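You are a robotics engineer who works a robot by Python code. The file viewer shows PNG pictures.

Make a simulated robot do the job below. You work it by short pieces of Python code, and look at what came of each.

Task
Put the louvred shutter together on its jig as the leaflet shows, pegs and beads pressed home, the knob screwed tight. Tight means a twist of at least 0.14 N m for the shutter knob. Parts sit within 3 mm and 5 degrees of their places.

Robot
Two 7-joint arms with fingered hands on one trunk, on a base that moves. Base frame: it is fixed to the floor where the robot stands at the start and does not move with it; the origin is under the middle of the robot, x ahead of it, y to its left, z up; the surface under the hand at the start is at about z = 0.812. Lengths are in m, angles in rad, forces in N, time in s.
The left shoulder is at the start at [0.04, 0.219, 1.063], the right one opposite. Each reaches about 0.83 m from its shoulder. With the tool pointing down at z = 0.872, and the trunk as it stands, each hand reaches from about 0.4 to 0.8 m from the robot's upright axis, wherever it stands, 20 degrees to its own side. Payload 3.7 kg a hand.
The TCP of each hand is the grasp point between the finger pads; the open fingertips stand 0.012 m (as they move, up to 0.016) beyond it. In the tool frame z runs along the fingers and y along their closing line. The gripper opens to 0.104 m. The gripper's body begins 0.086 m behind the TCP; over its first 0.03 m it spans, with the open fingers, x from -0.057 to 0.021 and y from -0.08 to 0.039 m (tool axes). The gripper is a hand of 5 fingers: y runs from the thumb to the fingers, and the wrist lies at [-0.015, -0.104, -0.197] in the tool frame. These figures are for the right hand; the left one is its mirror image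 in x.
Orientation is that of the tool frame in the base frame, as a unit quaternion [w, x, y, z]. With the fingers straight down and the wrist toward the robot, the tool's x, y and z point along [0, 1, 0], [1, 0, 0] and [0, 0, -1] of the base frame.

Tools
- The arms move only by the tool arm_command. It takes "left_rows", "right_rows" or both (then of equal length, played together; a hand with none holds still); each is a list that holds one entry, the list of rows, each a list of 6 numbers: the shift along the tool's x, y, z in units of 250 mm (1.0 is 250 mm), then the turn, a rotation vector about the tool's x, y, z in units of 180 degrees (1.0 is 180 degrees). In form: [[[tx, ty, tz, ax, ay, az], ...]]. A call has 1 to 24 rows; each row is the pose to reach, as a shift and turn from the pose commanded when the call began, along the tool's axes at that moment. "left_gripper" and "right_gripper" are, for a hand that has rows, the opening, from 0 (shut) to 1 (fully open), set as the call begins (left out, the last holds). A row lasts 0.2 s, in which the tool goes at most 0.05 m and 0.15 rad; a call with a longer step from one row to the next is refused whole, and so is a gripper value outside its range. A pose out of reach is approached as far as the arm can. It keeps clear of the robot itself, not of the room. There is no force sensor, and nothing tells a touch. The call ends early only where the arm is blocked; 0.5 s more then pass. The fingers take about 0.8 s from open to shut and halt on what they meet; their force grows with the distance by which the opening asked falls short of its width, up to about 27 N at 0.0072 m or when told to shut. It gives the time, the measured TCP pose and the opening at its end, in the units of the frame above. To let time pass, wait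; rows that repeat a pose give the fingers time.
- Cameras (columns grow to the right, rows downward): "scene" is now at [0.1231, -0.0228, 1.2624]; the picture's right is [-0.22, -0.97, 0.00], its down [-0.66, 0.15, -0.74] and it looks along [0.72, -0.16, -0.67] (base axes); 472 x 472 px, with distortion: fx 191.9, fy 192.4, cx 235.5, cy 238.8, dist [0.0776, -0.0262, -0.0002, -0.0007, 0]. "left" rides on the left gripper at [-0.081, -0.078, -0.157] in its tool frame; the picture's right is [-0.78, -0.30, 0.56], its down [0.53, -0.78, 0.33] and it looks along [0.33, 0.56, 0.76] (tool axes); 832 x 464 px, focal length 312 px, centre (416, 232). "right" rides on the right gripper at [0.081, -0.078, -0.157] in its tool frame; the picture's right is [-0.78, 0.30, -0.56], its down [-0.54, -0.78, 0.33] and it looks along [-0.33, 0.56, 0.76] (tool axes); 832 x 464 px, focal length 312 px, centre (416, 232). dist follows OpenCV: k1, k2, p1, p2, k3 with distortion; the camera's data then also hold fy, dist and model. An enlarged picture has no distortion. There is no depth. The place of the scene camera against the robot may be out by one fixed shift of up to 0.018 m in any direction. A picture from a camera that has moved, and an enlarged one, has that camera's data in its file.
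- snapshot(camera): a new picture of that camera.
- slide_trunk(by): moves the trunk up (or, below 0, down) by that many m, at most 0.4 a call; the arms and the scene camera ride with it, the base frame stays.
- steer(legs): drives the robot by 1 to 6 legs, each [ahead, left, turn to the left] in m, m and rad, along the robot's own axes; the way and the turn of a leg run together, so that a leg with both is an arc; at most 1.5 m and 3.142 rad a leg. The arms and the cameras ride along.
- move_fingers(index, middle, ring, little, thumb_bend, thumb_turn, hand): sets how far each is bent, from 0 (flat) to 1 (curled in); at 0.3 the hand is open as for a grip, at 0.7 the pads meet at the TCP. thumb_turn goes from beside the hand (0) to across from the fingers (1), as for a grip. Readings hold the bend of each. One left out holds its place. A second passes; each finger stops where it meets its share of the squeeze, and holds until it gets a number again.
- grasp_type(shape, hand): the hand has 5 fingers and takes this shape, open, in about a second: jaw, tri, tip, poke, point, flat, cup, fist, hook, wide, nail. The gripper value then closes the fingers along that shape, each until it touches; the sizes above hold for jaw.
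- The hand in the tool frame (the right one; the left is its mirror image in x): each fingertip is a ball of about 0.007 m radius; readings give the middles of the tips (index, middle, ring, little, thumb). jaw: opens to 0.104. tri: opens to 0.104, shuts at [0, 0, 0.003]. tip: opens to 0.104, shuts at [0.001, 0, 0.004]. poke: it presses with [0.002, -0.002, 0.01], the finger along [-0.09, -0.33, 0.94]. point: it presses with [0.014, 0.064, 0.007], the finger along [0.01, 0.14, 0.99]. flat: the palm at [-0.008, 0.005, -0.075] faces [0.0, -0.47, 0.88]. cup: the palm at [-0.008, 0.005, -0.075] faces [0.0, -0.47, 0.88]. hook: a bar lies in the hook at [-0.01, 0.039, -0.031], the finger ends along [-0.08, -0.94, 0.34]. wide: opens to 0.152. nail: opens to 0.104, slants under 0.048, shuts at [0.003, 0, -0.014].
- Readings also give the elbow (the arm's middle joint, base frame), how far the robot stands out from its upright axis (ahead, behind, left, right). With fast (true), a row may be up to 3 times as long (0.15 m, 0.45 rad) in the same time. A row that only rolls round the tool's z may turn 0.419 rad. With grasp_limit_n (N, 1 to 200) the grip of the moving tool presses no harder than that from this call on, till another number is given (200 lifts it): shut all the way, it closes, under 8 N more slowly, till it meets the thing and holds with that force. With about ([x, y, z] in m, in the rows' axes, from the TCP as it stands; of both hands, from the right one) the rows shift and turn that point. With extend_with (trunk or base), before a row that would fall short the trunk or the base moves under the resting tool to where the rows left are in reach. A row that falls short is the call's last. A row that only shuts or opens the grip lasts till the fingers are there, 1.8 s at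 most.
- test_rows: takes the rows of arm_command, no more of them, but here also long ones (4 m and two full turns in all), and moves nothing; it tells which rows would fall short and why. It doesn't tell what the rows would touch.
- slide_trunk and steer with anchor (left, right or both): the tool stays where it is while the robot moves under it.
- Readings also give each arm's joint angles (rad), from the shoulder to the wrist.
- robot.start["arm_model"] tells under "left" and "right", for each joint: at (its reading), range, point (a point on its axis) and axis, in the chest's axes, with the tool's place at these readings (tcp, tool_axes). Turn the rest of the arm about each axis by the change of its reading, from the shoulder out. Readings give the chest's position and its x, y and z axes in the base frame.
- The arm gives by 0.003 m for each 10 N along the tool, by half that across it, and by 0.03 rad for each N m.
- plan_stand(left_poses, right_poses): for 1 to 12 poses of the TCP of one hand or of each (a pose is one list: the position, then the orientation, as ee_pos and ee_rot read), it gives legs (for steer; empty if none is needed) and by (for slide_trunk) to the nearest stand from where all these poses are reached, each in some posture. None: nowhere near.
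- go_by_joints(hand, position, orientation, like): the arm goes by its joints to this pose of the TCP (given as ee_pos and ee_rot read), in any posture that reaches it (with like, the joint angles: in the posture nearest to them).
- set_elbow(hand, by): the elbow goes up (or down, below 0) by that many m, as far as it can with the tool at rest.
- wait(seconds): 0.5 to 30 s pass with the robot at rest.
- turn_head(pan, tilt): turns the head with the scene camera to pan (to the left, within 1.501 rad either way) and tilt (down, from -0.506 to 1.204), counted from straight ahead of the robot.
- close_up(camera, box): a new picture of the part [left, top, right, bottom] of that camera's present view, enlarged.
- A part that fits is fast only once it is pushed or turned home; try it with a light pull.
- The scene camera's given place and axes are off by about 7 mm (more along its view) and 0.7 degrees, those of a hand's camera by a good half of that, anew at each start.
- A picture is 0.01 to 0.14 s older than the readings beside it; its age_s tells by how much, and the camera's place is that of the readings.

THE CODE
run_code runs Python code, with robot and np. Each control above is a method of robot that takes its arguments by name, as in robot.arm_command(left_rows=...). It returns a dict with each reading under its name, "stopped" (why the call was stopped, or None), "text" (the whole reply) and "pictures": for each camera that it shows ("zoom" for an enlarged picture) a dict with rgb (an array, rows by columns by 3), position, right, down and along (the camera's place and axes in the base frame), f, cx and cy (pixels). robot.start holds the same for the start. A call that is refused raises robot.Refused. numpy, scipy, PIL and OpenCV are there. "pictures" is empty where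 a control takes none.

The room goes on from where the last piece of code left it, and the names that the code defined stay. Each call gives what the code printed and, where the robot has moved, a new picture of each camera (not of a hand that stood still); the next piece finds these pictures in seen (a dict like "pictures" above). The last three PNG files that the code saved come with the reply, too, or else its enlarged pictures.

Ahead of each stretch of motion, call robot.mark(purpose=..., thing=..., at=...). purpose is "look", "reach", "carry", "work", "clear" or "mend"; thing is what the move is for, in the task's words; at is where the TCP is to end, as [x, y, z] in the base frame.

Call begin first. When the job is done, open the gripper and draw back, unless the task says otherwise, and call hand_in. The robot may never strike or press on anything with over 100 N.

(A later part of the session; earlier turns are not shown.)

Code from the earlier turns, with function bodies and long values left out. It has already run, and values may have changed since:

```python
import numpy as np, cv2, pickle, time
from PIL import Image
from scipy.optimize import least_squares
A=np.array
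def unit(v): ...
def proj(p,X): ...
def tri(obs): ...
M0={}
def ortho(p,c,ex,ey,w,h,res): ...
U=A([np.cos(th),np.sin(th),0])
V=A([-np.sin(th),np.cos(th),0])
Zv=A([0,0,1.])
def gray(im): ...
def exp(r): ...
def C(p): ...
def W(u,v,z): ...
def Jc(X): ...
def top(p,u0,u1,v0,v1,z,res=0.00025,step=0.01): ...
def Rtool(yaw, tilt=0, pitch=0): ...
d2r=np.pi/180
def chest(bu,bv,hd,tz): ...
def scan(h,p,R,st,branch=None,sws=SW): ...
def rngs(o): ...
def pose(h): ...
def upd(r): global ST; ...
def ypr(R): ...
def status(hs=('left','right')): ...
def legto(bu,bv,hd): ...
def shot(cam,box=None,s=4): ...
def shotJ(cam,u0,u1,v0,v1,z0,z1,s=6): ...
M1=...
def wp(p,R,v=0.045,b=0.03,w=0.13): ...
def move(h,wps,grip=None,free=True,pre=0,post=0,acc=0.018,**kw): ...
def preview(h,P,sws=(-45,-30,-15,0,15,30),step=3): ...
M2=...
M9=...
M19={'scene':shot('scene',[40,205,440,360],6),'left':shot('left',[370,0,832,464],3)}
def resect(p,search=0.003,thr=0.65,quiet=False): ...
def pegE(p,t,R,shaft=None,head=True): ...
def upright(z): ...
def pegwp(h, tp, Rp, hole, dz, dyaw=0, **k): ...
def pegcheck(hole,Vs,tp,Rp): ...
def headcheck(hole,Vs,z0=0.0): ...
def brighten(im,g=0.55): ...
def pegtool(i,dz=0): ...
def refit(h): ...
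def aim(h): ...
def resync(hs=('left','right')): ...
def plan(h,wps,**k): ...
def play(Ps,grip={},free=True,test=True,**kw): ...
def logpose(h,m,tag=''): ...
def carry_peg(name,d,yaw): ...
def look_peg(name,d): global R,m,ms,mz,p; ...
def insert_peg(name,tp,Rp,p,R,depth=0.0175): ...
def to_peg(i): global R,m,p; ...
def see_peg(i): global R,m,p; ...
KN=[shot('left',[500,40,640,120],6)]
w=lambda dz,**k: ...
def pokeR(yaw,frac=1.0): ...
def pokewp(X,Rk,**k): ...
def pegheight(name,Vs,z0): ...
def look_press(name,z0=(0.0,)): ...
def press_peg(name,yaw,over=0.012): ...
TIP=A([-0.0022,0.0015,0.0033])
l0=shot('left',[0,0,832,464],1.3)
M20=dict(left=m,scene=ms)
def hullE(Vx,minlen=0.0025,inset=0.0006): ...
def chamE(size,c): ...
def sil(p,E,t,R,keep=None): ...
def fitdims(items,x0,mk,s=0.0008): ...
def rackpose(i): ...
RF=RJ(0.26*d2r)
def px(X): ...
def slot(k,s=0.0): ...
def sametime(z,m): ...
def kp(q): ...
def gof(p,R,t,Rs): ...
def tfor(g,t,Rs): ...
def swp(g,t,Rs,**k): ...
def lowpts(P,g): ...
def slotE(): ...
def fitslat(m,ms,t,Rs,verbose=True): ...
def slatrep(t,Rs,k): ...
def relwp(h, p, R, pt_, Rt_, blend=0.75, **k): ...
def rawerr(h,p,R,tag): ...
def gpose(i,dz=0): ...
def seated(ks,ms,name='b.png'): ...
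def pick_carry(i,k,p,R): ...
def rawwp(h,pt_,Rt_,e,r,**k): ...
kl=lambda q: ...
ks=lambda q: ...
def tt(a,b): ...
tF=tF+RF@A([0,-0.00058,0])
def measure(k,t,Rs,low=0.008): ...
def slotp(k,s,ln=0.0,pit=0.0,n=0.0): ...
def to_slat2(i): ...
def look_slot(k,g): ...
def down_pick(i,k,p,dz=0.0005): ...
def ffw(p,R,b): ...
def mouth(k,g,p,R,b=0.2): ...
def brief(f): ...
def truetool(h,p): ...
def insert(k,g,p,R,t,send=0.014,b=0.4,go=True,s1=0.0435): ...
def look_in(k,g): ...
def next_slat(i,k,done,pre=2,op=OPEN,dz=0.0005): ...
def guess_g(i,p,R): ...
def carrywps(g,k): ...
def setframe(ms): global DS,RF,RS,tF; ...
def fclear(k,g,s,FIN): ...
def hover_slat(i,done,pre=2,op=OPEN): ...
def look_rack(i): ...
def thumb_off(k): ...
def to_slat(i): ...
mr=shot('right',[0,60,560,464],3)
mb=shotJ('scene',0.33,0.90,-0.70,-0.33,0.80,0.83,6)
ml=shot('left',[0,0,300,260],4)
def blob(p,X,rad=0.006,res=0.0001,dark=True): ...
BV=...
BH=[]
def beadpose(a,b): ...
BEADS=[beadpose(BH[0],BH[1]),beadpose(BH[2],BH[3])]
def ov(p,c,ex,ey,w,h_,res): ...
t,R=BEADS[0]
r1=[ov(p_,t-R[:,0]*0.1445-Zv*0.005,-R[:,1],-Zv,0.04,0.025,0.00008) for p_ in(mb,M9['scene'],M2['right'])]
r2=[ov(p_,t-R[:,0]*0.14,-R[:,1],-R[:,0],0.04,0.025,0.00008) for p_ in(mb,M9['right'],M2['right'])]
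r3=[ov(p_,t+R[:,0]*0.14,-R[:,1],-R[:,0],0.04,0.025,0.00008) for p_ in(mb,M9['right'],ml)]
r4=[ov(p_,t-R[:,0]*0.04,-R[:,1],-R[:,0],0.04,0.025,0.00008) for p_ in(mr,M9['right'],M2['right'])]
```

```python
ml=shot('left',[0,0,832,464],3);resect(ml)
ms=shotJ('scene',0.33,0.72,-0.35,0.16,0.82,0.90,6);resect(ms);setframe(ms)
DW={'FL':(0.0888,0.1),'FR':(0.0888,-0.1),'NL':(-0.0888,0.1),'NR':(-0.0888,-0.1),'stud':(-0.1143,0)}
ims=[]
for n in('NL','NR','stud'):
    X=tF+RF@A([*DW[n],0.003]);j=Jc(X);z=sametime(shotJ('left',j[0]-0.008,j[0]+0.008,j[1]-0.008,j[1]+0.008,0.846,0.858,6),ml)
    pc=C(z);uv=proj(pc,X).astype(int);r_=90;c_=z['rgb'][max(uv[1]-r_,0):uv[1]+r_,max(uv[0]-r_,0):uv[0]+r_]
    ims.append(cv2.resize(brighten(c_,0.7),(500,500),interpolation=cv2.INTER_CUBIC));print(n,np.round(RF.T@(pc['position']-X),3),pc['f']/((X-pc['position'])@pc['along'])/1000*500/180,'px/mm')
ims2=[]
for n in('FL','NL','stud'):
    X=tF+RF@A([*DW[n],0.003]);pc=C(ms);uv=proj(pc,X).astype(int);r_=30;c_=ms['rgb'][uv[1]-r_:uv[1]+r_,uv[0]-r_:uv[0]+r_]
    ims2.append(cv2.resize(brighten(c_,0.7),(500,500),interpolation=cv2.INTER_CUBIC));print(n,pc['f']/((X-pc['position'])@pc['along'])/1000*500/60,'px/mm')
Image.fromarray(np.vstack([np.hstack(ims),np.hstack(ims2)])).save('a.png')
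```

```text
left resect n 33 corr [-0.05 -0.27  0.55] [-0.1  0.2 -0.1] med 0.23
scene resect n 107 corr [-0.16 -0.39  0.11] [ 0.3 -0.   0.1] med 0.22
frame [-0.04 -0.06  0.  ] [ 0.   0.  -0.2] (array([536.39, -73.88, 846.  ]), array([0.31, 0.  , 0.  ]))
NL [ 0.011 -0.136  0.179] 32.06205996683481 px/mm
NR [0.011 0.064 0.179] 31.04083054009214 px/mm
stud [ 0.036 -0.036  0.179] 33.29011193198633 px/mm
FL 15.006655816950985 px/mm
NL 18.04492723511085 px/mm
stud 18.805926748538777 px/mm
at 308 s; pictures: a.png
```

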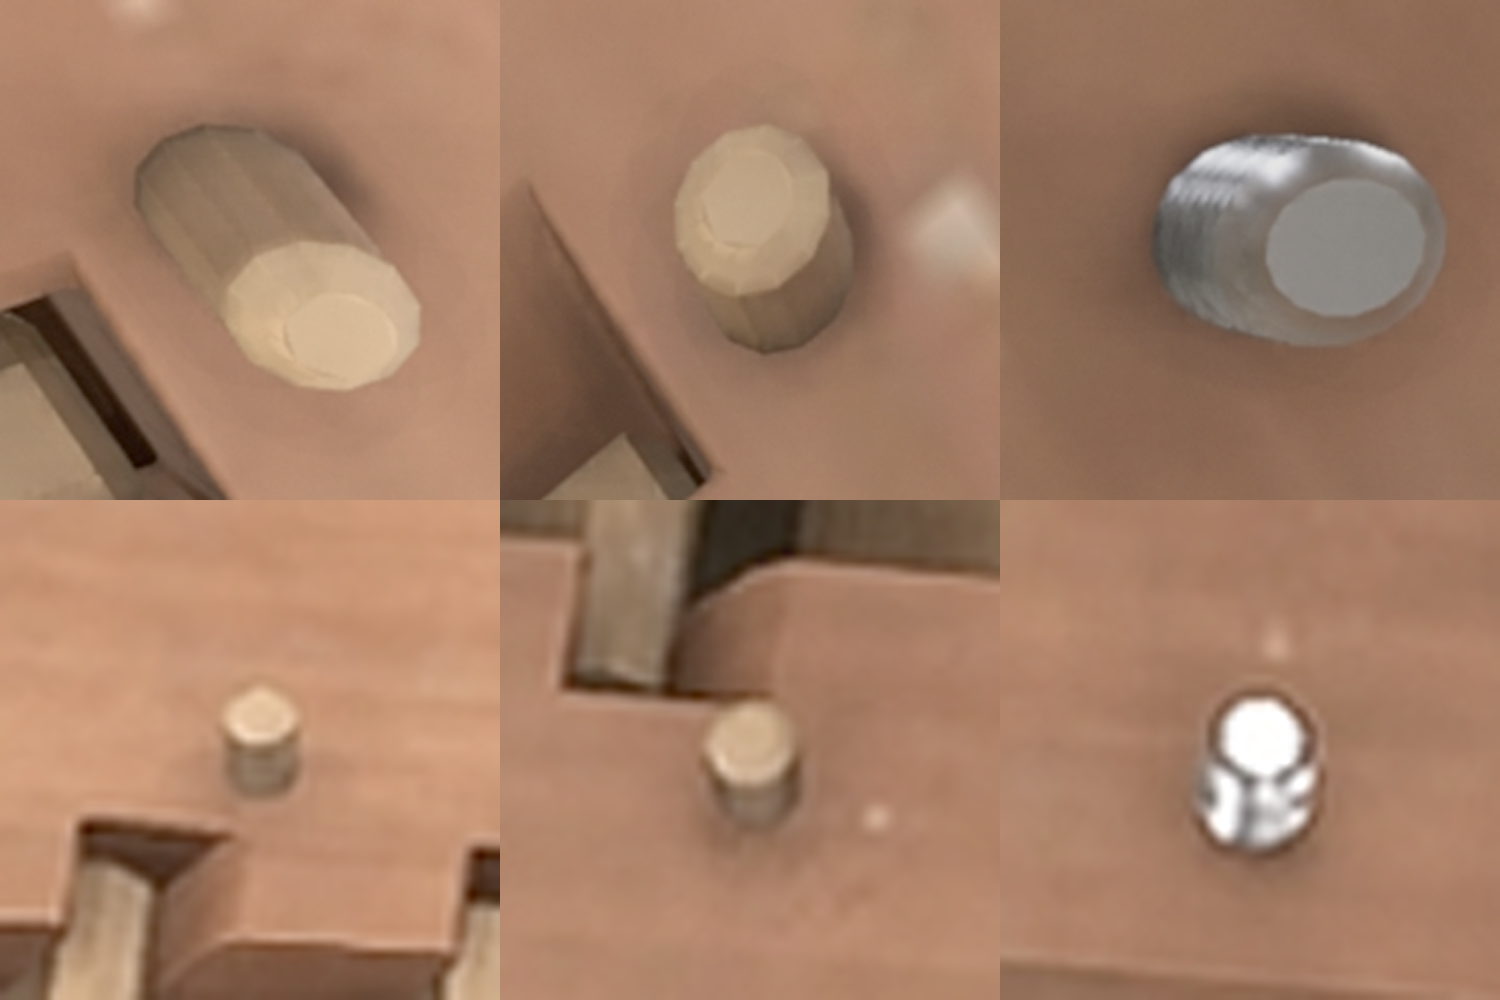

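```python
print(type(KN),list(KN.keys()) if isinstance(KN,dict) else len(KN))
XK=W(0.378,-0.445,0.814)
def crop(p,X,half=0.03,n=420):
    pc=C(p);d=X-pc['position'];a=unit(d);ex=unit(np.cross(a,Zv));ey=np.cross(a,ex)
    return np.ascontiguousarray(brighten(ortho(pc,X,ex,ey,2*half,2*half,2*half/n)[:n,:n],0.5)),ex,ey
cands=dict(mb=mb,M20l=M20['left'],l0=l0,M9s=M9['scene'],M0s=M0['scene'],M0r=M0['right'],M1r=M1['right'],M1s=M1['scene'],M2r=M2['right'],M2s=M2['scene'],M19s=M19['scene'])
if isinstance(KN,dict): cands.update({'KN'+a:b for a,b in KN.items()})
else: cands.update({'KN%d'%a:b for a,b in enumerate(KN)})
ims=[]
for nm,p_ in cands.items():
    pc=C(p_);uv=proj(pc,XK);H_,W_=p_['rgb'].shape[:2];dep=(XK-pc['position'])@pc['along']
    if dep>0.05 and 0<uv[0]<W_ and 0<uv[1]<H_:
        im,_,_=crop(p_,XK,0.035,360);cv2.putText(im,nm,(5,20),0,0.7,(255,255,0),2);ims.append(np.pad(im,((0,360-im.shape[0]),(0,360-im.shape[1]),(0,0))));print(nm,np.round(Jc(pc['position']-XK),2),round(pc['f']/dep/1000,1))
while len(ims)%4: ims.append(ims[0]*0)
Image.fromarray(np.vstack([np.hstack(ims[i:i+4]) for i in range(0,len(ims),4)])).save('a.png')
```

```text
<class 'list'> 2
mb [-0.16  0.41  0.55] 2.4
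l0 [-0.04  0.3   0.18] 1.3
M9s [-0.16  0.37  0.55] 2.0
M0s [-0.25  0.45  0.45] 2.4
M1s [-0.22  0.52  0.55] 1.9
M2s [-0.23  0.52  0.55] 1.9
M19s [-0.16  0.41  0.55] 2.4
KN0 [-0.04  0.23  0.23] 7.0
KN1 [-0.04  0.3   0.18] 5.1
at 308 s; pictures: a.png
```

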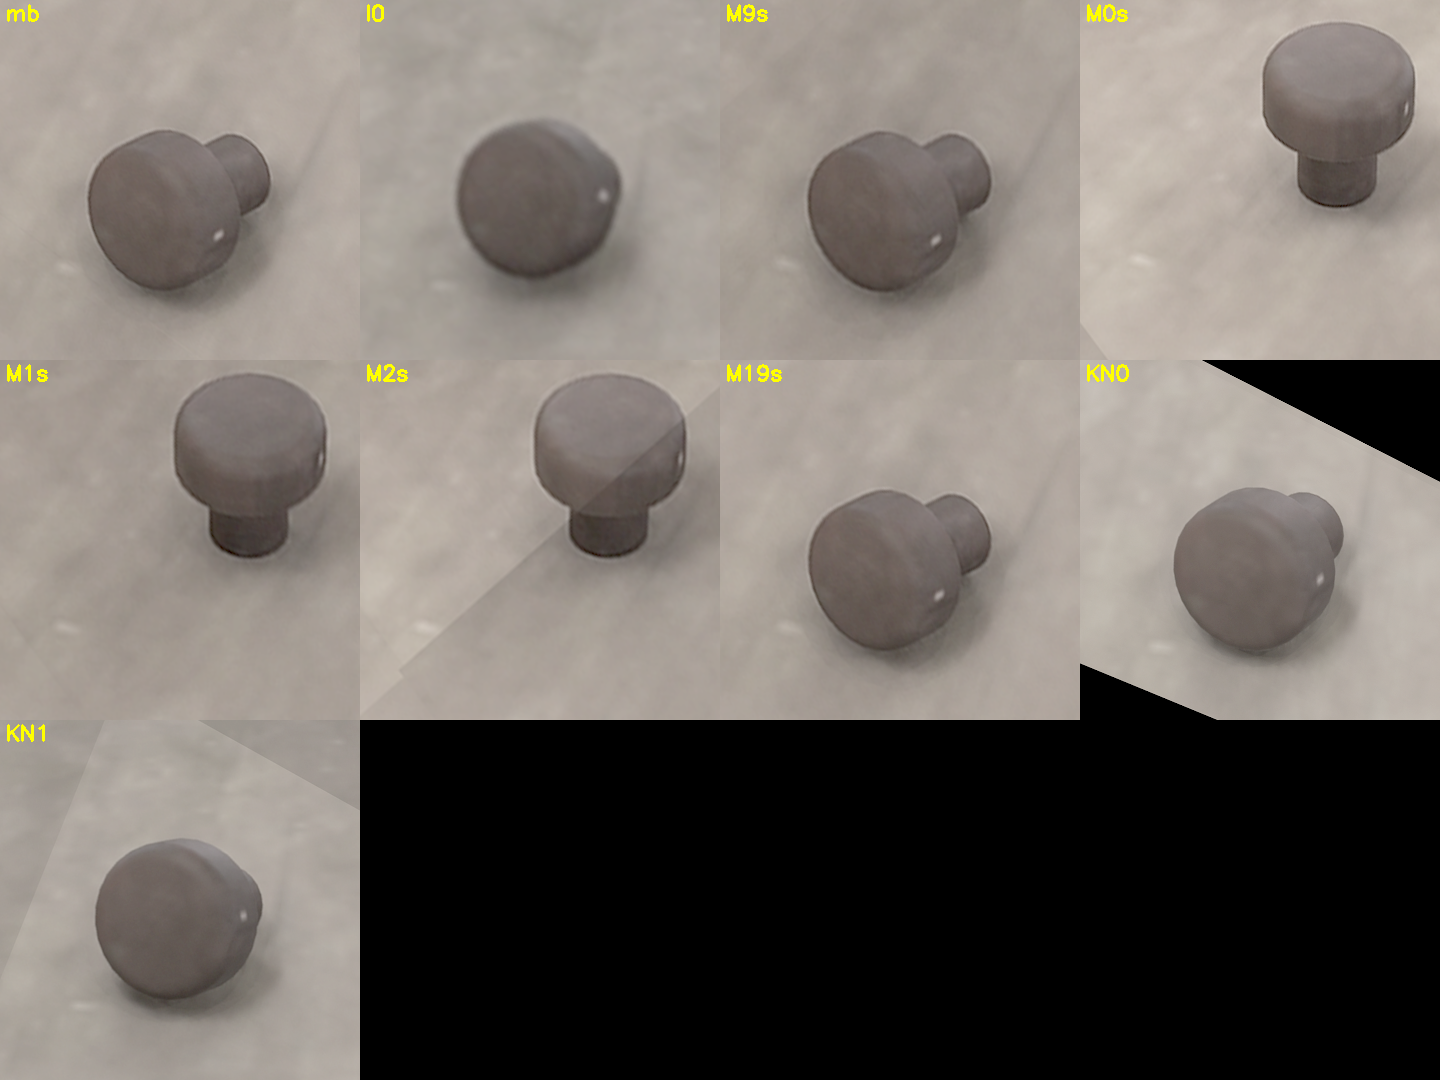

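```python
def kmask(p,X,half=0.035,n=350,thr=None):
    pc=C(p);a=unit(X-pc['position']);ex=unit(np.cross(a,Zv));ey=np.cross(a,ex);res=2*half/n
    im=ortho(pc,X,ex,ey,2*half,2*half,res);f=im.astype(np.float32)
    gq=cv2.GaussianBlur(f[...,1],(0,0),1.0);ok=f.sum(2)>0
    bg=np.percentile(gq[ok],70);thr=thr or 0.62*bg
    mk=((gq<thr)&cv2.erode(ok.astype(np.uint8),np.ones((7,7),np.uint8)).astype(bool)).astype(np.uint8)
    mk=cv2.morphologyEx(mk,cv2.MORPH_OPEN,np.ones((5,5),np.uint8))
    cs=max(cv2.findContours(mk,cv2.RETR_EXTERNAL,cv2.CHAIN_APPROX_NONE)[0],key=len)[::5,0].astype(float)
    return dict(im=im,pts=cs,X=X,ex=ex,ey=ey,a=a,cp=pc['position'],res=res,c=A([im.shape[1]/2,im.shape[0]/2]))
def kproj(v,Y):
    d=Y-v['cp'];Z=v['cp']+d*(((v['X']-v['cp'])@v['a'])/(d@v['a']))[:,None]-v['X'];return np.stack([Z@v['ex'],Z@v['ey']],1)/v['res']+v['c']
def kpolys(v,t,z,dm):
    Rh,Hh,rr,Rs_,Lt=dm;e1=unit(np.cross(z,[0.3,0.5,0.1]));e2=np.cross(z,e1);an=np.linspace(0,2*np.pi,48,endpoint=False);cir=np.cos(an)[:,None]*e1+np.sin(an)[:,None]*e2
    b=np.linspace(0,np.pi/2,4)
    hd=[(Rh-rr+rr*np.cos(x),Lt-rr+rr*np.sin(x)) for x in b]+[(Rh-rr*0.6+rr*0.6*np.cos(x),Lt-Hh+rr*0.6-rr*0.6*np.sin(x)) for x in b]
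    sm=[(Rs_-0.0005,0),(Rs_,0.0005),(Rs_,Lt-Hh)]
    return [cv2.convexHull(kproj(v,np.concatenate([t+z*h_+r_*cir for r_,h_ in pr])).astype(np.float32)) for pr in(hd,sm)]
def kres(v,t,z,dm):
    Ps=kpolys(v,t,z,dm);return A([max(cv2.pointPolygonTest(P_,(float(x),float(y)),True) for P_ in Ps) for x,y in v['pts']])*v['res']*1000
def kdraw(v,t,z,dm):
    im=np.ascontiguousarray(brighten(v['im'],0.5))
    for P_ in kpolys(v,t,z,dm): cv2.polylines(im,[np.round(P_*16).astype(np.int32)],True,(0,255,0),1,cv2.LINE_AA,4)
    for x,y in v['pts']: im[int(y),int(x)]=(255,0,0)
    return im
XU=W(0.362,-0.472,0.817)
Vu=[kmask(M0['scene'],XU),kmask(M1['scene'],XU)];Vl=[kmask(x,XK) for x in(mb,M9['scene'],KN[0],KN[1])]
zof=lambda az,el:np.cos(el)*(np.cos(az)*U+np.sin(az)*V)+np.sin(el)*Zv
def f(x):
    dm=x[:5];tu=W(x[5],x[6],0.8005);tl=W(*x[7:10]);z=zof(x[10],x[11])
    return np.concatenate([kres(v,tu,Zv,dm) for v in Vu]+[kres(v,tl,z,dm) for v in Vl]+[[(x[9]-0.8005-dm[3]*np.cos(x[11]))*3000]])
x0=A([0.015,0.014,0.003,0.0078,0.031,0.362,-0.472,0.372,-0.462,0.8075,1.3,0.4])
r=least_squares(f,x0,loss='soft_l1',f_scale=0.3,x_scale=[1e-3]*10+[0.05]*2,diff_step=None,jac=lambda x:np.stack([(f(x+e)-f(x-e))/(2*e.sum()) for e in np.diag([5e-5]*10+[0.003]*2)],1))
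x=r.x;print(np.round(x[:10]*1000,2),x[10:]/d2r,np.median(abs(r.fun)))
KD=x[:5];KT=W(*x[7:10]);KZ=zof(x[10],x[11])
ims=[kdraw(v,W(x[5],x[6],0.8005),Zv,KD) for v in Vu]+[kdraw(v,KT,KZ,KD) for v in Vl];ims=[i_[:349,:349] for i_ in ims]
Image.fromarray(np.vstack([np.hstack(ims[:3]),np.hstack(ims[3:])])).save('a.png')
```

```text
[  17.37    3.89    0.01   10.78   24.99  369.54 -465.24  371.68 -455.68  802.42] [76.7677 26.4973] 0.5822628530759687
at 308 s; pictures: a.png
```

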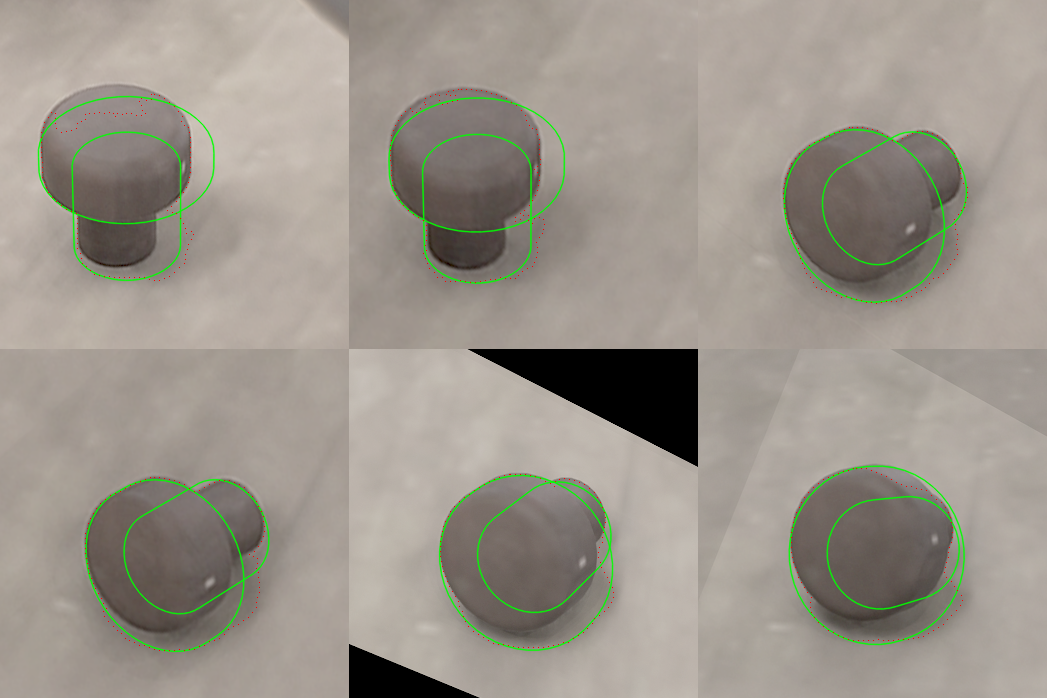

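```python
def kedges(v,t,z,dm,search,excl=None):
    Ps=kpolys(v,t,z,dm);L_=np.log(cv2.GaussianBlur(v['im'].astype(np.float32),(0,0),0.8)+8);out=[]
    for i,P_ in enumerate(Ps):
        Q=P_[:,0].astype(float);Q=np.r_[Q,Q[:1]];s_=np.r_[0,np.cumsum(np.linalg.norm(np.diff(Q,axis=0),axis=1))]
        ss=np.arange(0,s_[-1],6.0);at=lambda s:np.stack([np.interp(s%s_[-1],s_,Q[:,j]) for j in(0,1)],1)
        for q,d in zip(at(ss),at(ss+2)-at(ss-2)):
            if cv2.pointPolygonTest(Ps[1-i],(float(q[0]),float(q[1])),True)>-4: continue
            d=unit(d);n=A([d[1],-d[0]]);n=n if n@(q-Q.mean(0))>0 else -n
            k=search/v['res'];o=np.arange(-k,k+.01,0.5);g_=(q+o[None,:,None]*n+np.arange(-2,3)[:,None,None]*d).astype(np.float32)
            pr=cv2.remap(L_,g_[...,0],g_[...,1],cv2.INTER_LINEAR).mean(0);gr=(pr[3:]-pr[:-3]).mean(1);gr=np.abs(gr) if v.get('any') else gr;j=gr.argmax()
            if 0<j<len(gr)-1 and gr[j]>0.03: out.append(q+n*(o[j]+0.75))
    v['pts']=A(out)
def kfit(f,x,views,st,sched=(0.002,0.001,0.0006)):
    for s in sched:
        for v,a in views(x): kedges(v,*a,s)
        r=least_squares(f,x,loss='cauchy',f_scale=0.25,x_scale=st*20,jac=lambda x:np.stack([(f(x+e)-f(x-e))/(2*e.sum()) for e in np.diag(st)],1),max_nfev=25);x=r.x
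    print('mad',round(np.median(abs(r.fun)),3),'n',len(r.fun));return x
def f(x):
    dm=x[:5];tu=W(x[5],x[6],0.8005);tl=W(*x[7:10]);z=zof(x[10],x[11])
    return np.concatenate([kres(v,tu,Zv,dm) for v in Vu]+[kres(v,tl,z,dm) for v in Vl]+[[(x[9]-0.8005-dm[3]*np.cos(x[11]))*3000]*4])
views=lambda x:[(v,(W(x[5],x[6],0.8005),Zv,x[:5])) for v in Vu]+[(v,(W(*x[7:10]),zof(x[10],x[11]),x[:5])) for v in Vl]
x0=A([0.015,0.013,0.003,0.0078,0.030,0.3705,-0.4635,0.3725,-0.4605,0.8075,1.3,0.42])
ims0=[kdraw(v,*a) for v,a in views(x0)]
x=kfit(f,x0,views,A([5e-5]*10+[0.003]*2),sched=(0.003,0.002,0.001,0.0006));print(np.round(x[:10]*1000,2),x[10:]/d2r)
KD=x[:5];KT=W(*x[7:10]);KZ=zof(x[10],x[11])
ims=[kdraw(v,*a)[:349,:349] for v,a in views(x)]
Image.fromarray(np.vstack([np.hstack(ims[:3]),np.hstack(ims[3:])])).save('a.png')
```

```text
mad 0.051 n 515
[  14.87   13.76    3.65    7.85   31.23  371.89 -465.3   369.84 -456.58  807.16] [69.229  20.4515]
at 308 s; pictures: a.png
```

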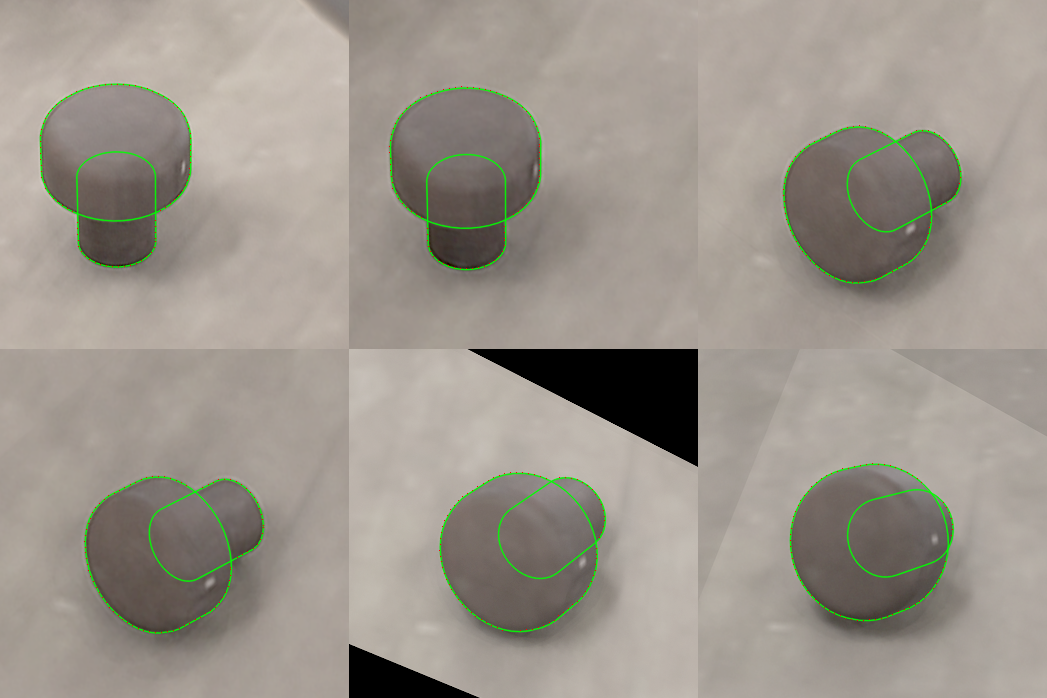

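```python
brief(Rtool);brief(pokeR);brief(pokewp);brief(chest);brief(legto);print(TIP)
KH=KT+KZ*0.0243;KAZ=np.arctan2(Jc(KZ)[1],Jc(KZ)[0]);print(Jc(KH),KAZ/d2r)
for pit in(-30,30): print(pit,np.round(Jc(Rtool(KAZ-np.pi/2,0,pit*d2r)[:,2]),2))
STUD=tF+RF@A([-0.1143,0,0.01])
def dow(n,z=0): return tF+RF@A([*DW[n],z])
st=(0.0967,-0.040,-0.206,0.118)
for hh in('left','right'):
    for pit in(-35,-25,25,35):
        print(hh,pit,rngs(scan(hh,KH,Rtool(KAZ-np.pi/2,0,pit*d2r),st)))
    print(hh,[(y_,rngs(scan(hh,STUD+Zv*0.025,Rtool(y_*d2r),st))) for y_ in range(60,-181,-20)])
```

```text
Rtool np stack V U Zv 1 R exp 0 0 yaw R @ R R exp tilt 0 0 @ exp 0 pitch 0 @
pokeR unit (0.09, -0.33, 0.94) f np cross f (0, 0, 1) a Rtool yaw d2r * exp unit a np arcsin np linalg norm a * frac * @
pokewp wp X (0, 0, 0.007) + Rk TIP @ - Rk k
chest W bu, bv 1.0628 tz + exp 0 0 th hd +
legto ST 'robot x, y, heading' x, y h0 exp 0 0 h0 W bu, bv 0 A x, y 0 - @ d th hd + h0 - t abs t 1e-06 1 t 2 / np sin t 2 / / k, k exp 0 0 t 2 / * d @ d float d 0 float d 1 float t
[-0.0022  0.0015  0.0033]
[ 0.3779 -0.4353  0.8157] 69.22901143826267
-30 [-0.18 -0.47 -0.87]
30 [ 0.18  0.47 -0.87]
left -35 [-45..-22]
left -25 -
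left 25 far
left 35 far
left [(60, '-'), (40, '-'), (20, '[7..52]'), (0, '[-105..-105][0..67]'), (-20, '[-105..-105][-45..52]'), (-40, '[-105..-105][-45..45]'), (-60, '[-45..37]'), (-80, '[-45..37]'), (-100, '[-45..37]'), (-120, '[-52..45]'), (-140, '[-52..37]'), (-160, '[-45..45]'), (-180, '[-30..45]')]
right -35 [-105..-97][-60..-60]
right -25 [-105..-97]
right 25 -
right 35 -
right [(60, '[-30..45]'), (40, '[-45..45]'), (20, '[-37..60]'), (0, '[-97..-90][-22..60]'), (-20, '[-97..-97][-7..52]'), (-40, '[7..45]'), (-60, '[15..37]'), (-80, '[15..37]'), (-100, '[15..37]'), (-120, '[7..37]'), (-140, '[7..45]'), (-160, '[-7..52]'), (-180, '[-22..60]')]
at 308 s; pictures: none, as the robot has not moved
```

```python
SWN=np.arange(-22.5,31,7.5)
def pk(n,yaw): w_=pokewp(dow(n,0.0105),pokeR(yaw));return w_['p'],w_['R']
JA=[('right',BEADS[0][0]+[0,0,0.001],Rtool(-89.7*d2r)),('right',BEADS[1][0]+[0,0,0.001],Rtool(-90.2*d2r)),('right',W(0.62,-0.30,0.90),Rtool(-45*d2r)),('right',W(0.625,-0.074,0.862),Rtool(0)),('right',W(0.4476,-0.094,0.862),Rtool(0)),('right',W(0.53,-0.37,0.90),Rtool(-45*d2r))]
JP=[('left',)+pk(n,-70) for n in('FL','FR','NL','NR')]
JK=[('left',KH,Rtool(KAZ-np.pi/2,0,-32*d2r)),('left',KH+Zv*0.06,Rtool(KAZ-np.pi/2,0,-32*d2r))]
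JS=[('left',STUD+Zv*0.025,Rtool(y_*d2r)) for y_ in(-10,-60,-110,-160)]
JKR=[('right',KH,Rtool(KAZ-np.pi/2,0,-30*d2r))];JSR=[('right',STUD+Zv*0.025,Rtool(y_*d2r)) for y_ in(30,-20,-70,-120)]
def score(job,st):
    o=[scan(h_,p_,R_,st,sws=SWN) for h_,p_,R_ in job];return [0 if x is None else int(x['ok'].sum()) for x in o]
import itertools
STS2=list(itertools.product((0.04,0.07,0.10),np.arange(-0.16,0.161,0.04),(-0.5,-0.35,-0.2,-0.05,0.1),(0.0,0.04,0.08,0.118)))
t0_=time.time();SC={}
for st_ in STS2: SC[st_]=[score(j,st_) for j in(JA,JP,JK,JS,JKR,JSR)]
print(time.time()-t0_)
def best(idx,n=8):
    L_=sorted(SC,key=lambda s:(-min(min(SC[s][i]) for i in idx),-sum(sum(SC[s][i]) for i in idx)))
    for s in L_[:n]: print(np.round(s,3),[SC[s][i] for i in idx])
    print()
best([0,1]);best([2,3]);best([0,1,2,3]);best([0,1,4,5]);best([0,1,3,4])
```

```text
20.129117012023926
[ 0.1   0.   -0.05  0.08] [[8, 8, 8, 8, 8, 0], [6, 7, 8, 8]]
[0.07 0.   0.1  0.08] [[8, 8, 8, 8, 8, 0], [6, 6, 8, 8]]
[ 0.1    0.    -0.05   0.118] [[8, 8, 8, 8, 7, 0], [6, 7, 8, 8]]
[0.07  0.    0.1   0.118] [[8, 8, 8, 8, 7, 0], [6, 6, 7, 8]]
[ 0.04  0.16 -0.5   0.  ] [[0, 0, 8, 8, 8, 8], [8, 8, 8, 8]]
[ 0.04  0.16 -0.35  0.  ] [[0, 0, 8, 8, 8, 8], [8, 8, 8, 8]]
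[ 0.07   0.12  -0.5    0.118] [[0, 0, 8, 8, 8, 8], [8, 8, 8, 8]]
[ 0.07  0.12 -0.35  0.  ] [[0, 0, 8, 8, 8, 8], [8, 8, 8, 8]]

[ 0.04 -0.16 -0.05  0.  ] [[8, 8], [8, 8, 8, 8]]
[ 0.04 -0.16 -0.05  0.04] [[8, 8], [8, 8, 8, 8]]
[ 0.04 -0.16 -0.05  0.08] [[8, 8], [8, 8, 8, 8]]
[ 0.04  -0.16  -0.05   0.118] [[8, 8], [8, 8, 8, 8]]
[ 0.04  -0.12  -0.2    0.118] [[8, 8], [8, 8, 8, 8]]
[ 0.04  -0.08  -0.35   0.118] [[8, 8], [8, 8, 8, 8]]
[ 0.04 -0.12 -0.05  0.  ] [[7, 8], [8, 8, 8, 8]]
[ 0.04 -0.12 -0.05  0.04] [[7, 8], [8, 8, 8, 8]]

[ 0.04  0.04 -0.5   0.04] [[0, 0, 8, 8, 8, 3], [7, 8, 8, 8], [7, 8], [5, 8, 8, 8]]
[ 0.04  0.04 -0.5   0.08] [[0, 0, 8, 8, 8, 3], [7, 8, 7, 8], [6, 8], [6, 8, 8, 8]]
[ 0.04 -0.04 -0.35  0.08] [[0, 0, 8, 8, 8, 0], [6, 7, 8, 8], [8, 8], [7, 8, 8, 8]]
[ 0.07   0.    -0.5    0.118] [[0, 0, 8, 8, 8, 0], [6, 8, 8, 8], [8, 8], [6, 8, 8, 8]]
[0.07 0.   0.1  0.08] [[8, 8, 8, 8, 8, 0], [6, 6, 8, 8], [0, 0], [8, 8, 8, 8]]
[ 0.1   0.   -0.05  0.08] [[8, 8, 8, 8, 8, 0], [6, 7, 8, 8], [0, 0], [7, 8, 8, 8]]
[ 0.1    0.    -0.05   0.118] [[8, 8, 8, 8, 7, 0], [6, 7, 8, 8], [0, 0], [8, 8, 8, 8]]
[ 0.04 -0.08 -0.2   0.  ] [[0, 0, 8, 8, 8, 0], [6, 7, 7, 8], [8, 8], [7, 8, 8, 8]]

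[ 0.07  0.16 -0.5   0.04] [[0, 0, 8, 8, 8, 8], [8, 8, 8, 8], [8], [8, 8, 4, 2]]
[ 0.1   0.16 -0.5   0.08] [[0, 0, 8, 8, 8, 8], [8, 8, 8, 8], [7], [8, 8, 4, 3]]
[ 0.04  0.12 -0.5   0.04] [[0, 0, 8, 8, 8, 8], [7, 8, 8, 8], [8], [8, 8, 4, 2]]
[ 0.04  0.16 -0.5   0.  ] [[0, 0, 8, 8, 8, 8], [8, 8, 8, 8], [8], [8, 8, 4, 1]]
[ 0.04  0.16 -0.35  0.04] [[0, 0, 8, 8, 8, 8], [7, 8, 8, 8], [8], [8, 8, 4, 2]]
[ 0.07   0.16  -0.5    0.118] [[0, 0, 8, 8, 8, 8], [8, 8, 8, 8], [6], [7, 8, 5, 3]]
[ 0.07  0.16 -0.35  0.08] [[0, 0, 8, 8, 8, 8], [7, 8, 8, 8], [7], [8, 8, 4, 3]]
[ 0.1   0.16 -0.35  0.04] [[0, 0, 8, 8, 8, 8], [8, 8, 8, 8], [8], [8, 8, 3, 2]]

[ 0.07  0.16 -0.2   0.  ] [[0, 0, 8, 8, 8, 8], [8, 8, 8, 8], [7, 8, 8, 8], [8]]
[ 0.07  0.16 -0.2   0.04] [[0, 0, 8, 8, 8, 8], [7, 8, 8, 8], [8, 8, 8, 8], [8]]
[ 0.1   0.16 -0.2   0.04] [[0, 0, 8, 8, 8, 8], [8, 8, 8, 8], [7, 8, 8, 8], [8]]
[ 0.04  0.16 -0.5   0.  ] [[0, 0, 8, 8, 8, 8], [8, 8, 8, 8], [6, 8, 8, 8], [8]]
[ 0.04  0.16 -0.35  0.  ] [[0, 0, 8, 8, 8, 8], [8, 8, 8, 8], [6, 8, 8, 8], [8]]
[ 0.04  0.16 -0.35  0.04] [[0, 0, 8, 8, 8, 8], [7, 8, 8, 8], [7, 8, 8, 8], [8]]
[ 0.07  0.16 -0.35  0.  ] [[0, 0, 8, 8, 8, 8], [8, 8, 8, 8], [6, 8, 8, 8], [8]]
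[ 0.1   0.16 -0.35  0.04] [[0, 0, 8, 8, 8, 8], [8, 8, 8, 8], [6, 8, 8, 8], [8]]
at 308 s; pictures: none, as the robot has not moved
```

```python
JA2=JA[:5]+[('right',W(0.64,-0.5,0.88),Rtool(-70*d2r)),('right',W(0.53,-0.17,0.90),Rtool(-15*d2r))]
for st_ in[(0.10,0.0,-0.05,0.118),(0.10,0.0,-0.05,0.08),(0.10,0.01,0.0,0.10),(0.09,0.0,0.03,0.10),(0.10,-0.01,-0.05,0.09),(0.10,0.02,0.05,0.09),(0.0967,-0.04,0.0,0.118)]:
    print(st_)
    for h_,p_,R_ in JA2+JP[:2]:
        o=scan(h_,p_,R_,st_,sws=A([-15,0,15]));print('   ',h_[0],np.round(Jc(p_),2),'far' if o is None else 'q4 %.2f mg %s pil %s wall %.2f'%(o['Q'][0,3],np.round(o['mg'],2),np.round(o['dp'],2),o['dw'].min()),end='')
        print()
```

```text
(0.1, 0.0, -0.05, 0.118)
    r [ 0.71 -0.45  0.81] q4 0.43 mg [0.32 0.39 0.39] pil [0.25 0.25 0.25] wall 0.99
    r [ 0.61 -0.64  0.81] q4 0.62 mg [0.3  0.52 0.59] pil [0.14 0.14 0.15] wall 1.11
    r [ 0.62 -0.3   0.9 ] q4 1.77 mg [0.33 0.47 0.61] pil [0.14 0.15 0.16] wall 1.11
    r [ 0.62 -0.07  0.86] q4 1.70 mg [0.3  0.42 0.52] pil [0.23 0.23 0.24] wall 1.01
    r [ 0.45 -0.09  0.86] q4 2.35 mg [0.12 0.16 0.16] pil [0.18 0.2  0.22] wall 1.04
    r [ 0.64 -0.5   0.88] q4 1.30 mg [0.32 0.51 0.69] pil [0.11 0.11 0.12] wall 1.13
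    r [ 0.53 -0.17  0.9 ] q4 2.19 mg [0.29 0.33 0.33] pil [0.15 0.16 0.18] wall 1.09
    l [0.63 0.03 0.87] q4 1.46 mg [1.03 0.74 0.29] pil [0.73 0.73 0.73] wall 0.27
    l [ 0.63 -0.17  0.87] q4 1.17 mg [0.57 0.57 0.54] pil [0.65 0.65 0.65] wall 0.43
(0.1, 0.0, -0.05, 0.08)
    r [ 0.71 -0.45  0.81] q4 0.60 mg [0.33 0.55 0.56] pil [0.24 0.24 0.24] wall 1.02
    r [ 0.61 -0.64  0.81] q4 0.74 mg [0.32 0.54 0.71] pil [0.13 0.13 0.13] wall 1.12
    r [ 0.62 -0.3   0.9 ] q4 1.80 mg [0.27 0.42 0.58] pil [0.14 0.14 0.15] wall 1.11
    r [ 0.62 -0.07  0.86] q4 1.74 mg [0.37 0.5  0.6 ] pil [0.23 0.23 0.24] wall 1.01
    r [ 0.45 -0.09  0.86] q4 2.41 mg [0.11 0.11 0.11] pil [0.19 0.2  0.22] wall 1.05
    r [ 0.64 -0.5   0.88] q4 1.34 mg [0.36 0.54 0.64] pil [0.11 0.11 0.12] wall 1.14
    r [ 0.53 -0.17  0.9 ] q4 2.22 mg [0.27 0.3  0.3 ] pil [0.16 0.16 0.17] wall 1.10
    l [0.63 0.03 0.87] q4 1.52 mg [0.99 0.77 0.36] pil [0.73 0.73 0.73] wall 0.27
    l [ 0.63 -0.17  0.87] q4 1.24 mg [0.59 0.6  0.57] pil [0.65 0.65 0.65] wall 0.42
(0.1, 0.01, 0.0, 0.1)
    r [ 0.71 -0.45  0.81] q4 0.64 mg [0.32 0.56 0.6 ] pil [0.24 0.24 0.24] wall 1.02
    r [ 0.61 -0.64  0.81] q4 0.71 mg [0.31 0.53 0.68] pil [0.14 0.14 0.14] wall 1.11
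    r [ 0.62 -0.3   0.9 ] q4 1.83 mg [0.3  0.44 0.59] pil [0.15 0.15 0.16] wall 1.11
    r [ 0.62 -0.07  0.86] q4 1.78 mg [0.33 0.44 0.54] pil [0.24 0.24 0.25] wall 1.01
    r [ 0.45 -0.09  0.86] q4 2.43 mg [0.08 0.08 0.08] pil [0.19 0.21 0.23] wall 1.04
    r [ 0.64 -0.5   0.88] q4 1.35 mg [0.34 0.53 0.66] pil [0.11 0.11 0.12] wall 1.13
    r [ 0.53 -0.17  0.9 ] q4 2.25 mg [0.26 0.26 0.26] pil [0.16 0.16 0.18] wall 1.10
    l [0.63 0.03 0.87] q4 1.43 mg [0.99 0.74 0.3 ] pil [0.74 0.74 0.74] wall 0.27
    l [ 0.63 -0.17  0.87] q4 1.11 mg [0.48 0.48 0.45] pil [0.65 0.65 0.65] wall 0.43
(0.09, 0.0, 0.03, 0.1)
    r [ 0.71 -0.45  0.81] q4 0.62 mg [0.32 0.56 0.59] pil [0.24 0.24 0.24] wall 1.02
    r [ 0.61 -0.64  0.81] q4 0.74 mg [0.3  0.52 0.7 ] pil [0.13 0.13 0.14] wall 1.12
    r [ 0.62 -0.3   0.9 ] q4 1.82 mg [0.3  0.44 0.59] pil [0.14 0.15 0.16] wall 1.11
    r [ 0.62 -0.07  0.86] q4 1.76 mg [0.33 0.45 0.55] pil [0.23 0.24 0.25] wall 1.01
    r [ 0.45 -0.09  0.86] q4 2.41 mg [0.11 0.11 0.11] pil [0.19 0.21 0.23] wall 1.04
    r [ 0.64 -0.5   0.88] q4 1.35 mg [0.34 0.53 0.65] pil [0.11 0.11 0.12] wall 1.14
    r [ 0.53 -0.17  0.9 ] q4 2.23 mg [0.28 0.28 0.28] pil [0.16 0.16 0.18] wall 1.10
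    l [0.63 0.03 0.87] q4 1.35 mg [0.95 0.66 0.25] pil [0.74 0.74 0.74] wall 0.29
    l [ 0.63 -0.17  0.87] q4 1.03 mg [0.44 0.44 0.39] pil [0.65 0.65 0.65] wall 0.45
(0.1, -0.01, -0.05, 0.09)
    r [ 0.71 -0.45  0.81] q4 0.59 mg [0.33 0.55 0.56] pil [0.23 0.23 0.23] wall 1.02
    r [ 0.61 -0.64  0.81] q4 0.77 mg [0.31 0.53 0.74] pil [0.12 0.12 0.12] wall 1.13
    r [ 0.62 -0.3   0.9 ] q4 1.79 mg [0.27 0.41 0.58] pil [0.14 0.14 0.15] wall 1.12
    r [ 0.62 -0.07  0.86] q4 1.72 mg [0.35 0.48 0.59] pil [0.23 0.23 0.24] wall 1.01
    r [ 0.45 -0.09  0.86] q4 2.38 mg [0.14 0.14 0.14] pil [0.19 0.2  0.22] wall 1.04
    r [ 0.64 -0.5   0.88] q4 1.35 mg [0.35 0.53 0.65] pil [0.11 0.11 0.11] wall 1.15
    r [ 0.53 -0.17  0.9 ] q4 2.20 mg [0.27 0.31 0.31] pil [0.16 0.16 0.17] wall 1.10
    l [0.63 0.03 0.87] q4 1.51 mg [1.   0.75 0.33] pil [0.72 0.72 0.72] wall 0.27
    l [ 0.63 -0.17  0.87] q4 1.25 mg [0.62 0.62 0.59] pil [0.65 0.65 0.65] wall 0.43
(0.1, 0.02, 0.05, 0.09)
    r [ 0.71 -0.45  0.81] q4 0.76 mg [0.32 0.54 0.62] pil [0.24 0.24 0.24] wall 1.03
    r [ 0.61 -0.64  0.81] q4 0.76 mg [0.31 0.53 0.72] pil [0.14 0.14 0.14] wall 1.11
    r [ 0.62 -0.3   0.9 ] q4 1.88 mg [0.29 0.44 0.55] pil [0.15 0.15 0.16] wall 1.11
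    r [ 0.62 -0.07  0.86] q4 1.85 mg [0.34 0.45 0.54] pil [0.24 0.24 0.26] wall 1.02
    r [ 0.45 -0.09  0.86] q4 2.49 mg [0.02 0.02 0.02] pil [0.19 0.21 0.23] wall 1.04
    r [ 0.64 -0.5   0.88] q4 1.39 mg [0.35 0.54 0.62] pil [0.12 0.11 0.12] wall 1.13
    r [ 0.53 -0.17  0.9 ] q4 2.31 mg [0.21 0.21 0.21] pil [0.16 0.16 0.18] wall 1.10
    l [0.63 0.03 0.87] q4 1.39 mg [0.91 0.72 0.3 ] pil [0.76 0.76 0.76] wall 0.27
    l [ 0.63 -0.17  0.87] q4 1.02 mg [0.38 0.38 0.35] pil [0.65 0.65 0.65] wall 0.44
(0.0967, -0.04, 0.0, 0.118)
    r [ 0.71 -0.45  0.81] q4 0.65 mg [0.32 0.54 0.61] pil [0.21 0.21 0.21] wall 1.04
    r [ 0.61 -0.64  0.81] q4 0.90 mg [0.27 0.48 0.69] pil [0.1  0.1  0.11] wall 1.16
    r [ 0.62 -0.3   0.9 ] q4 1.80 mg [0.26 0.4  0.56] pil [0.14 0.14 0.15] wall 1.13
    r [ 0.62 -0.07  0.86] q4 1.67 mg [0.29 0.42 0.53] pil [0.22 0.22 0.23] wall 1.02
    r [ 0.45 -0.09  0.86] q4 2.31 mg [0.15 0.21 0.21] pil [0.19 0.2  0.22] wall 1.03
    r [ 0.64 -0.5   0.88] q4 1.41 mg [0.31 0.5  0.65] pil [0.1  0.1  0.11] wall 1.17
    r [ 0.53 -0.17  0.9 ] q4 2.18 mg [0.27 0.34 0.34] pil [0.16 0.17 0.18] wall 1.10
    l [0.63 0.03 0.87] q4 1.39 mg [0.93 0.63 0.22] pil [0.69 0.69 0.69] wall 0.30
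    l [ 0.63 -0.17  0.87] q4 1.19 mg [0.61 0.61 0.41] pil [0.65 0.65 0.65] wall 0.44
at 308 s; pictures: none, as the robot has not moved
```

```python
STA=(0.095,0.005,0.02);st_now=(0.0967,-0.0399,-0.206)
def ride(p,R,a,b):
    D=exp([0,0,b[2]-a[2]]);return W(b[0],b[1],0)+D@(p-W(a[0],a[1],0)),D@R
pw,Rw=W(0.55,0.175,0.935),pokeR(-60)
pw0,Rw0=ride(pw,Rw,STA,st_now);print(Jc(pw0),ypr(Rw0),Jc(ride(*pose('right'),st_now,STA)[0]))
pa,Ra=aim('left')
wps=[wp(pa+Zv*0.045+V*0.005,Ra,b=0.03,v=0.03),wp(pw0,Rw0)]
P=plan('left',wps);print(len(P));preview('left',P,step=3)
o=scan('left',pw,Rw,STA+(0.118,),sws=SWN);print(np.round(o['mg'],2),np.round(o['dw'],2))
print(legto(*STA))
```

```text
[0.5782 0.0238 0.935 ] [-72.0201 -19.2628  -5.4691] [ 0.7575 -0.4021  0.9745]
11
[ 0.537 -0.078  0.899] [-89.  33.   0.] mg [0.06 0.22 0.4  0.59 0.69 0.45] pillar [0.55 0.55 0.55 0.55 0.55 0.55] wall 0.48
[ 0.552 -0.039  0.917] [-83.  13.  -0.] mg [0.3  0.5  0.69 0.69 0.64 0.34] pillar [0.65 0.65 0.65 0.65 0.65 0.65] wall 0.37
[ 0.567 -0.     0.928] [-76.  -7.  -3.] mg [0.6  0.6  0.6  0.6  0.56 0.18] pillar [0.68 0.68 0.68 0.68 0.68 0.68] wall 0.29
[0.577 0.024 0.935] [-72. -19.  -6.] mg [ 0.61  0.61  0.61  0.61  0.49 -0.2 ] pillar [0.68 0.68 0.68 0.68 0.68 0.68] wall 0.25
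[ 0.64  0.64  0.64  0.64  0.64  0.48  0.18 -0.2 ] [0.18 0.17 0.16 0.16 0.16 0.16 0.17 0.18]
[-0.005862877025489756, 0.04463938440093675, 0.226]
at 308 s; pictures: none, as the robot has not moved
```

```python
robot.mark(purpose='clear',thing='slats',at=[float(x) for x in pw0])
move('left',wps)
robot.mark(purpose='reach',thing='bead',at=[float(x) for x in BEADS[0][0]+[0,0,0.001]])
upd(robot.steer(legs=[legto(*STA)]));resync();status()
s0=shot('scene',[0,0,472,472],2.2);Image.fromarray(s0['rgb']).save('a.png')
```

```text
left rows 11 read-aim mm [-0.2 -1.8 -0.7] mrad [ 2.  -1.3  3.5]
t 313.5 base [0.0946 0.0069] 0.02 chest z 1.1749
left [0.549  0.176  0.9334] [-58.73 -19.31  -5.33] w 0.0094 q [ 0.96   1.129 -1.117  1.913  1.847 -0.681 -0.571] sw -8 elb [0.256 0.507 1.095] clr [0.741 0.158 0.254]
right [ 0.7595 -0.3987  0.9764] [-71.95   0.13  -0.22] w 0.0626 q [ 1.644  0.567 -1.773  0.817 -2.059  1.475 -1.571] sw 10 elb [ 0.423 -0.361  1.192] clr [0.24  0.878 0.343]
at 313 s; pictures: scene, right, left, a.png
```

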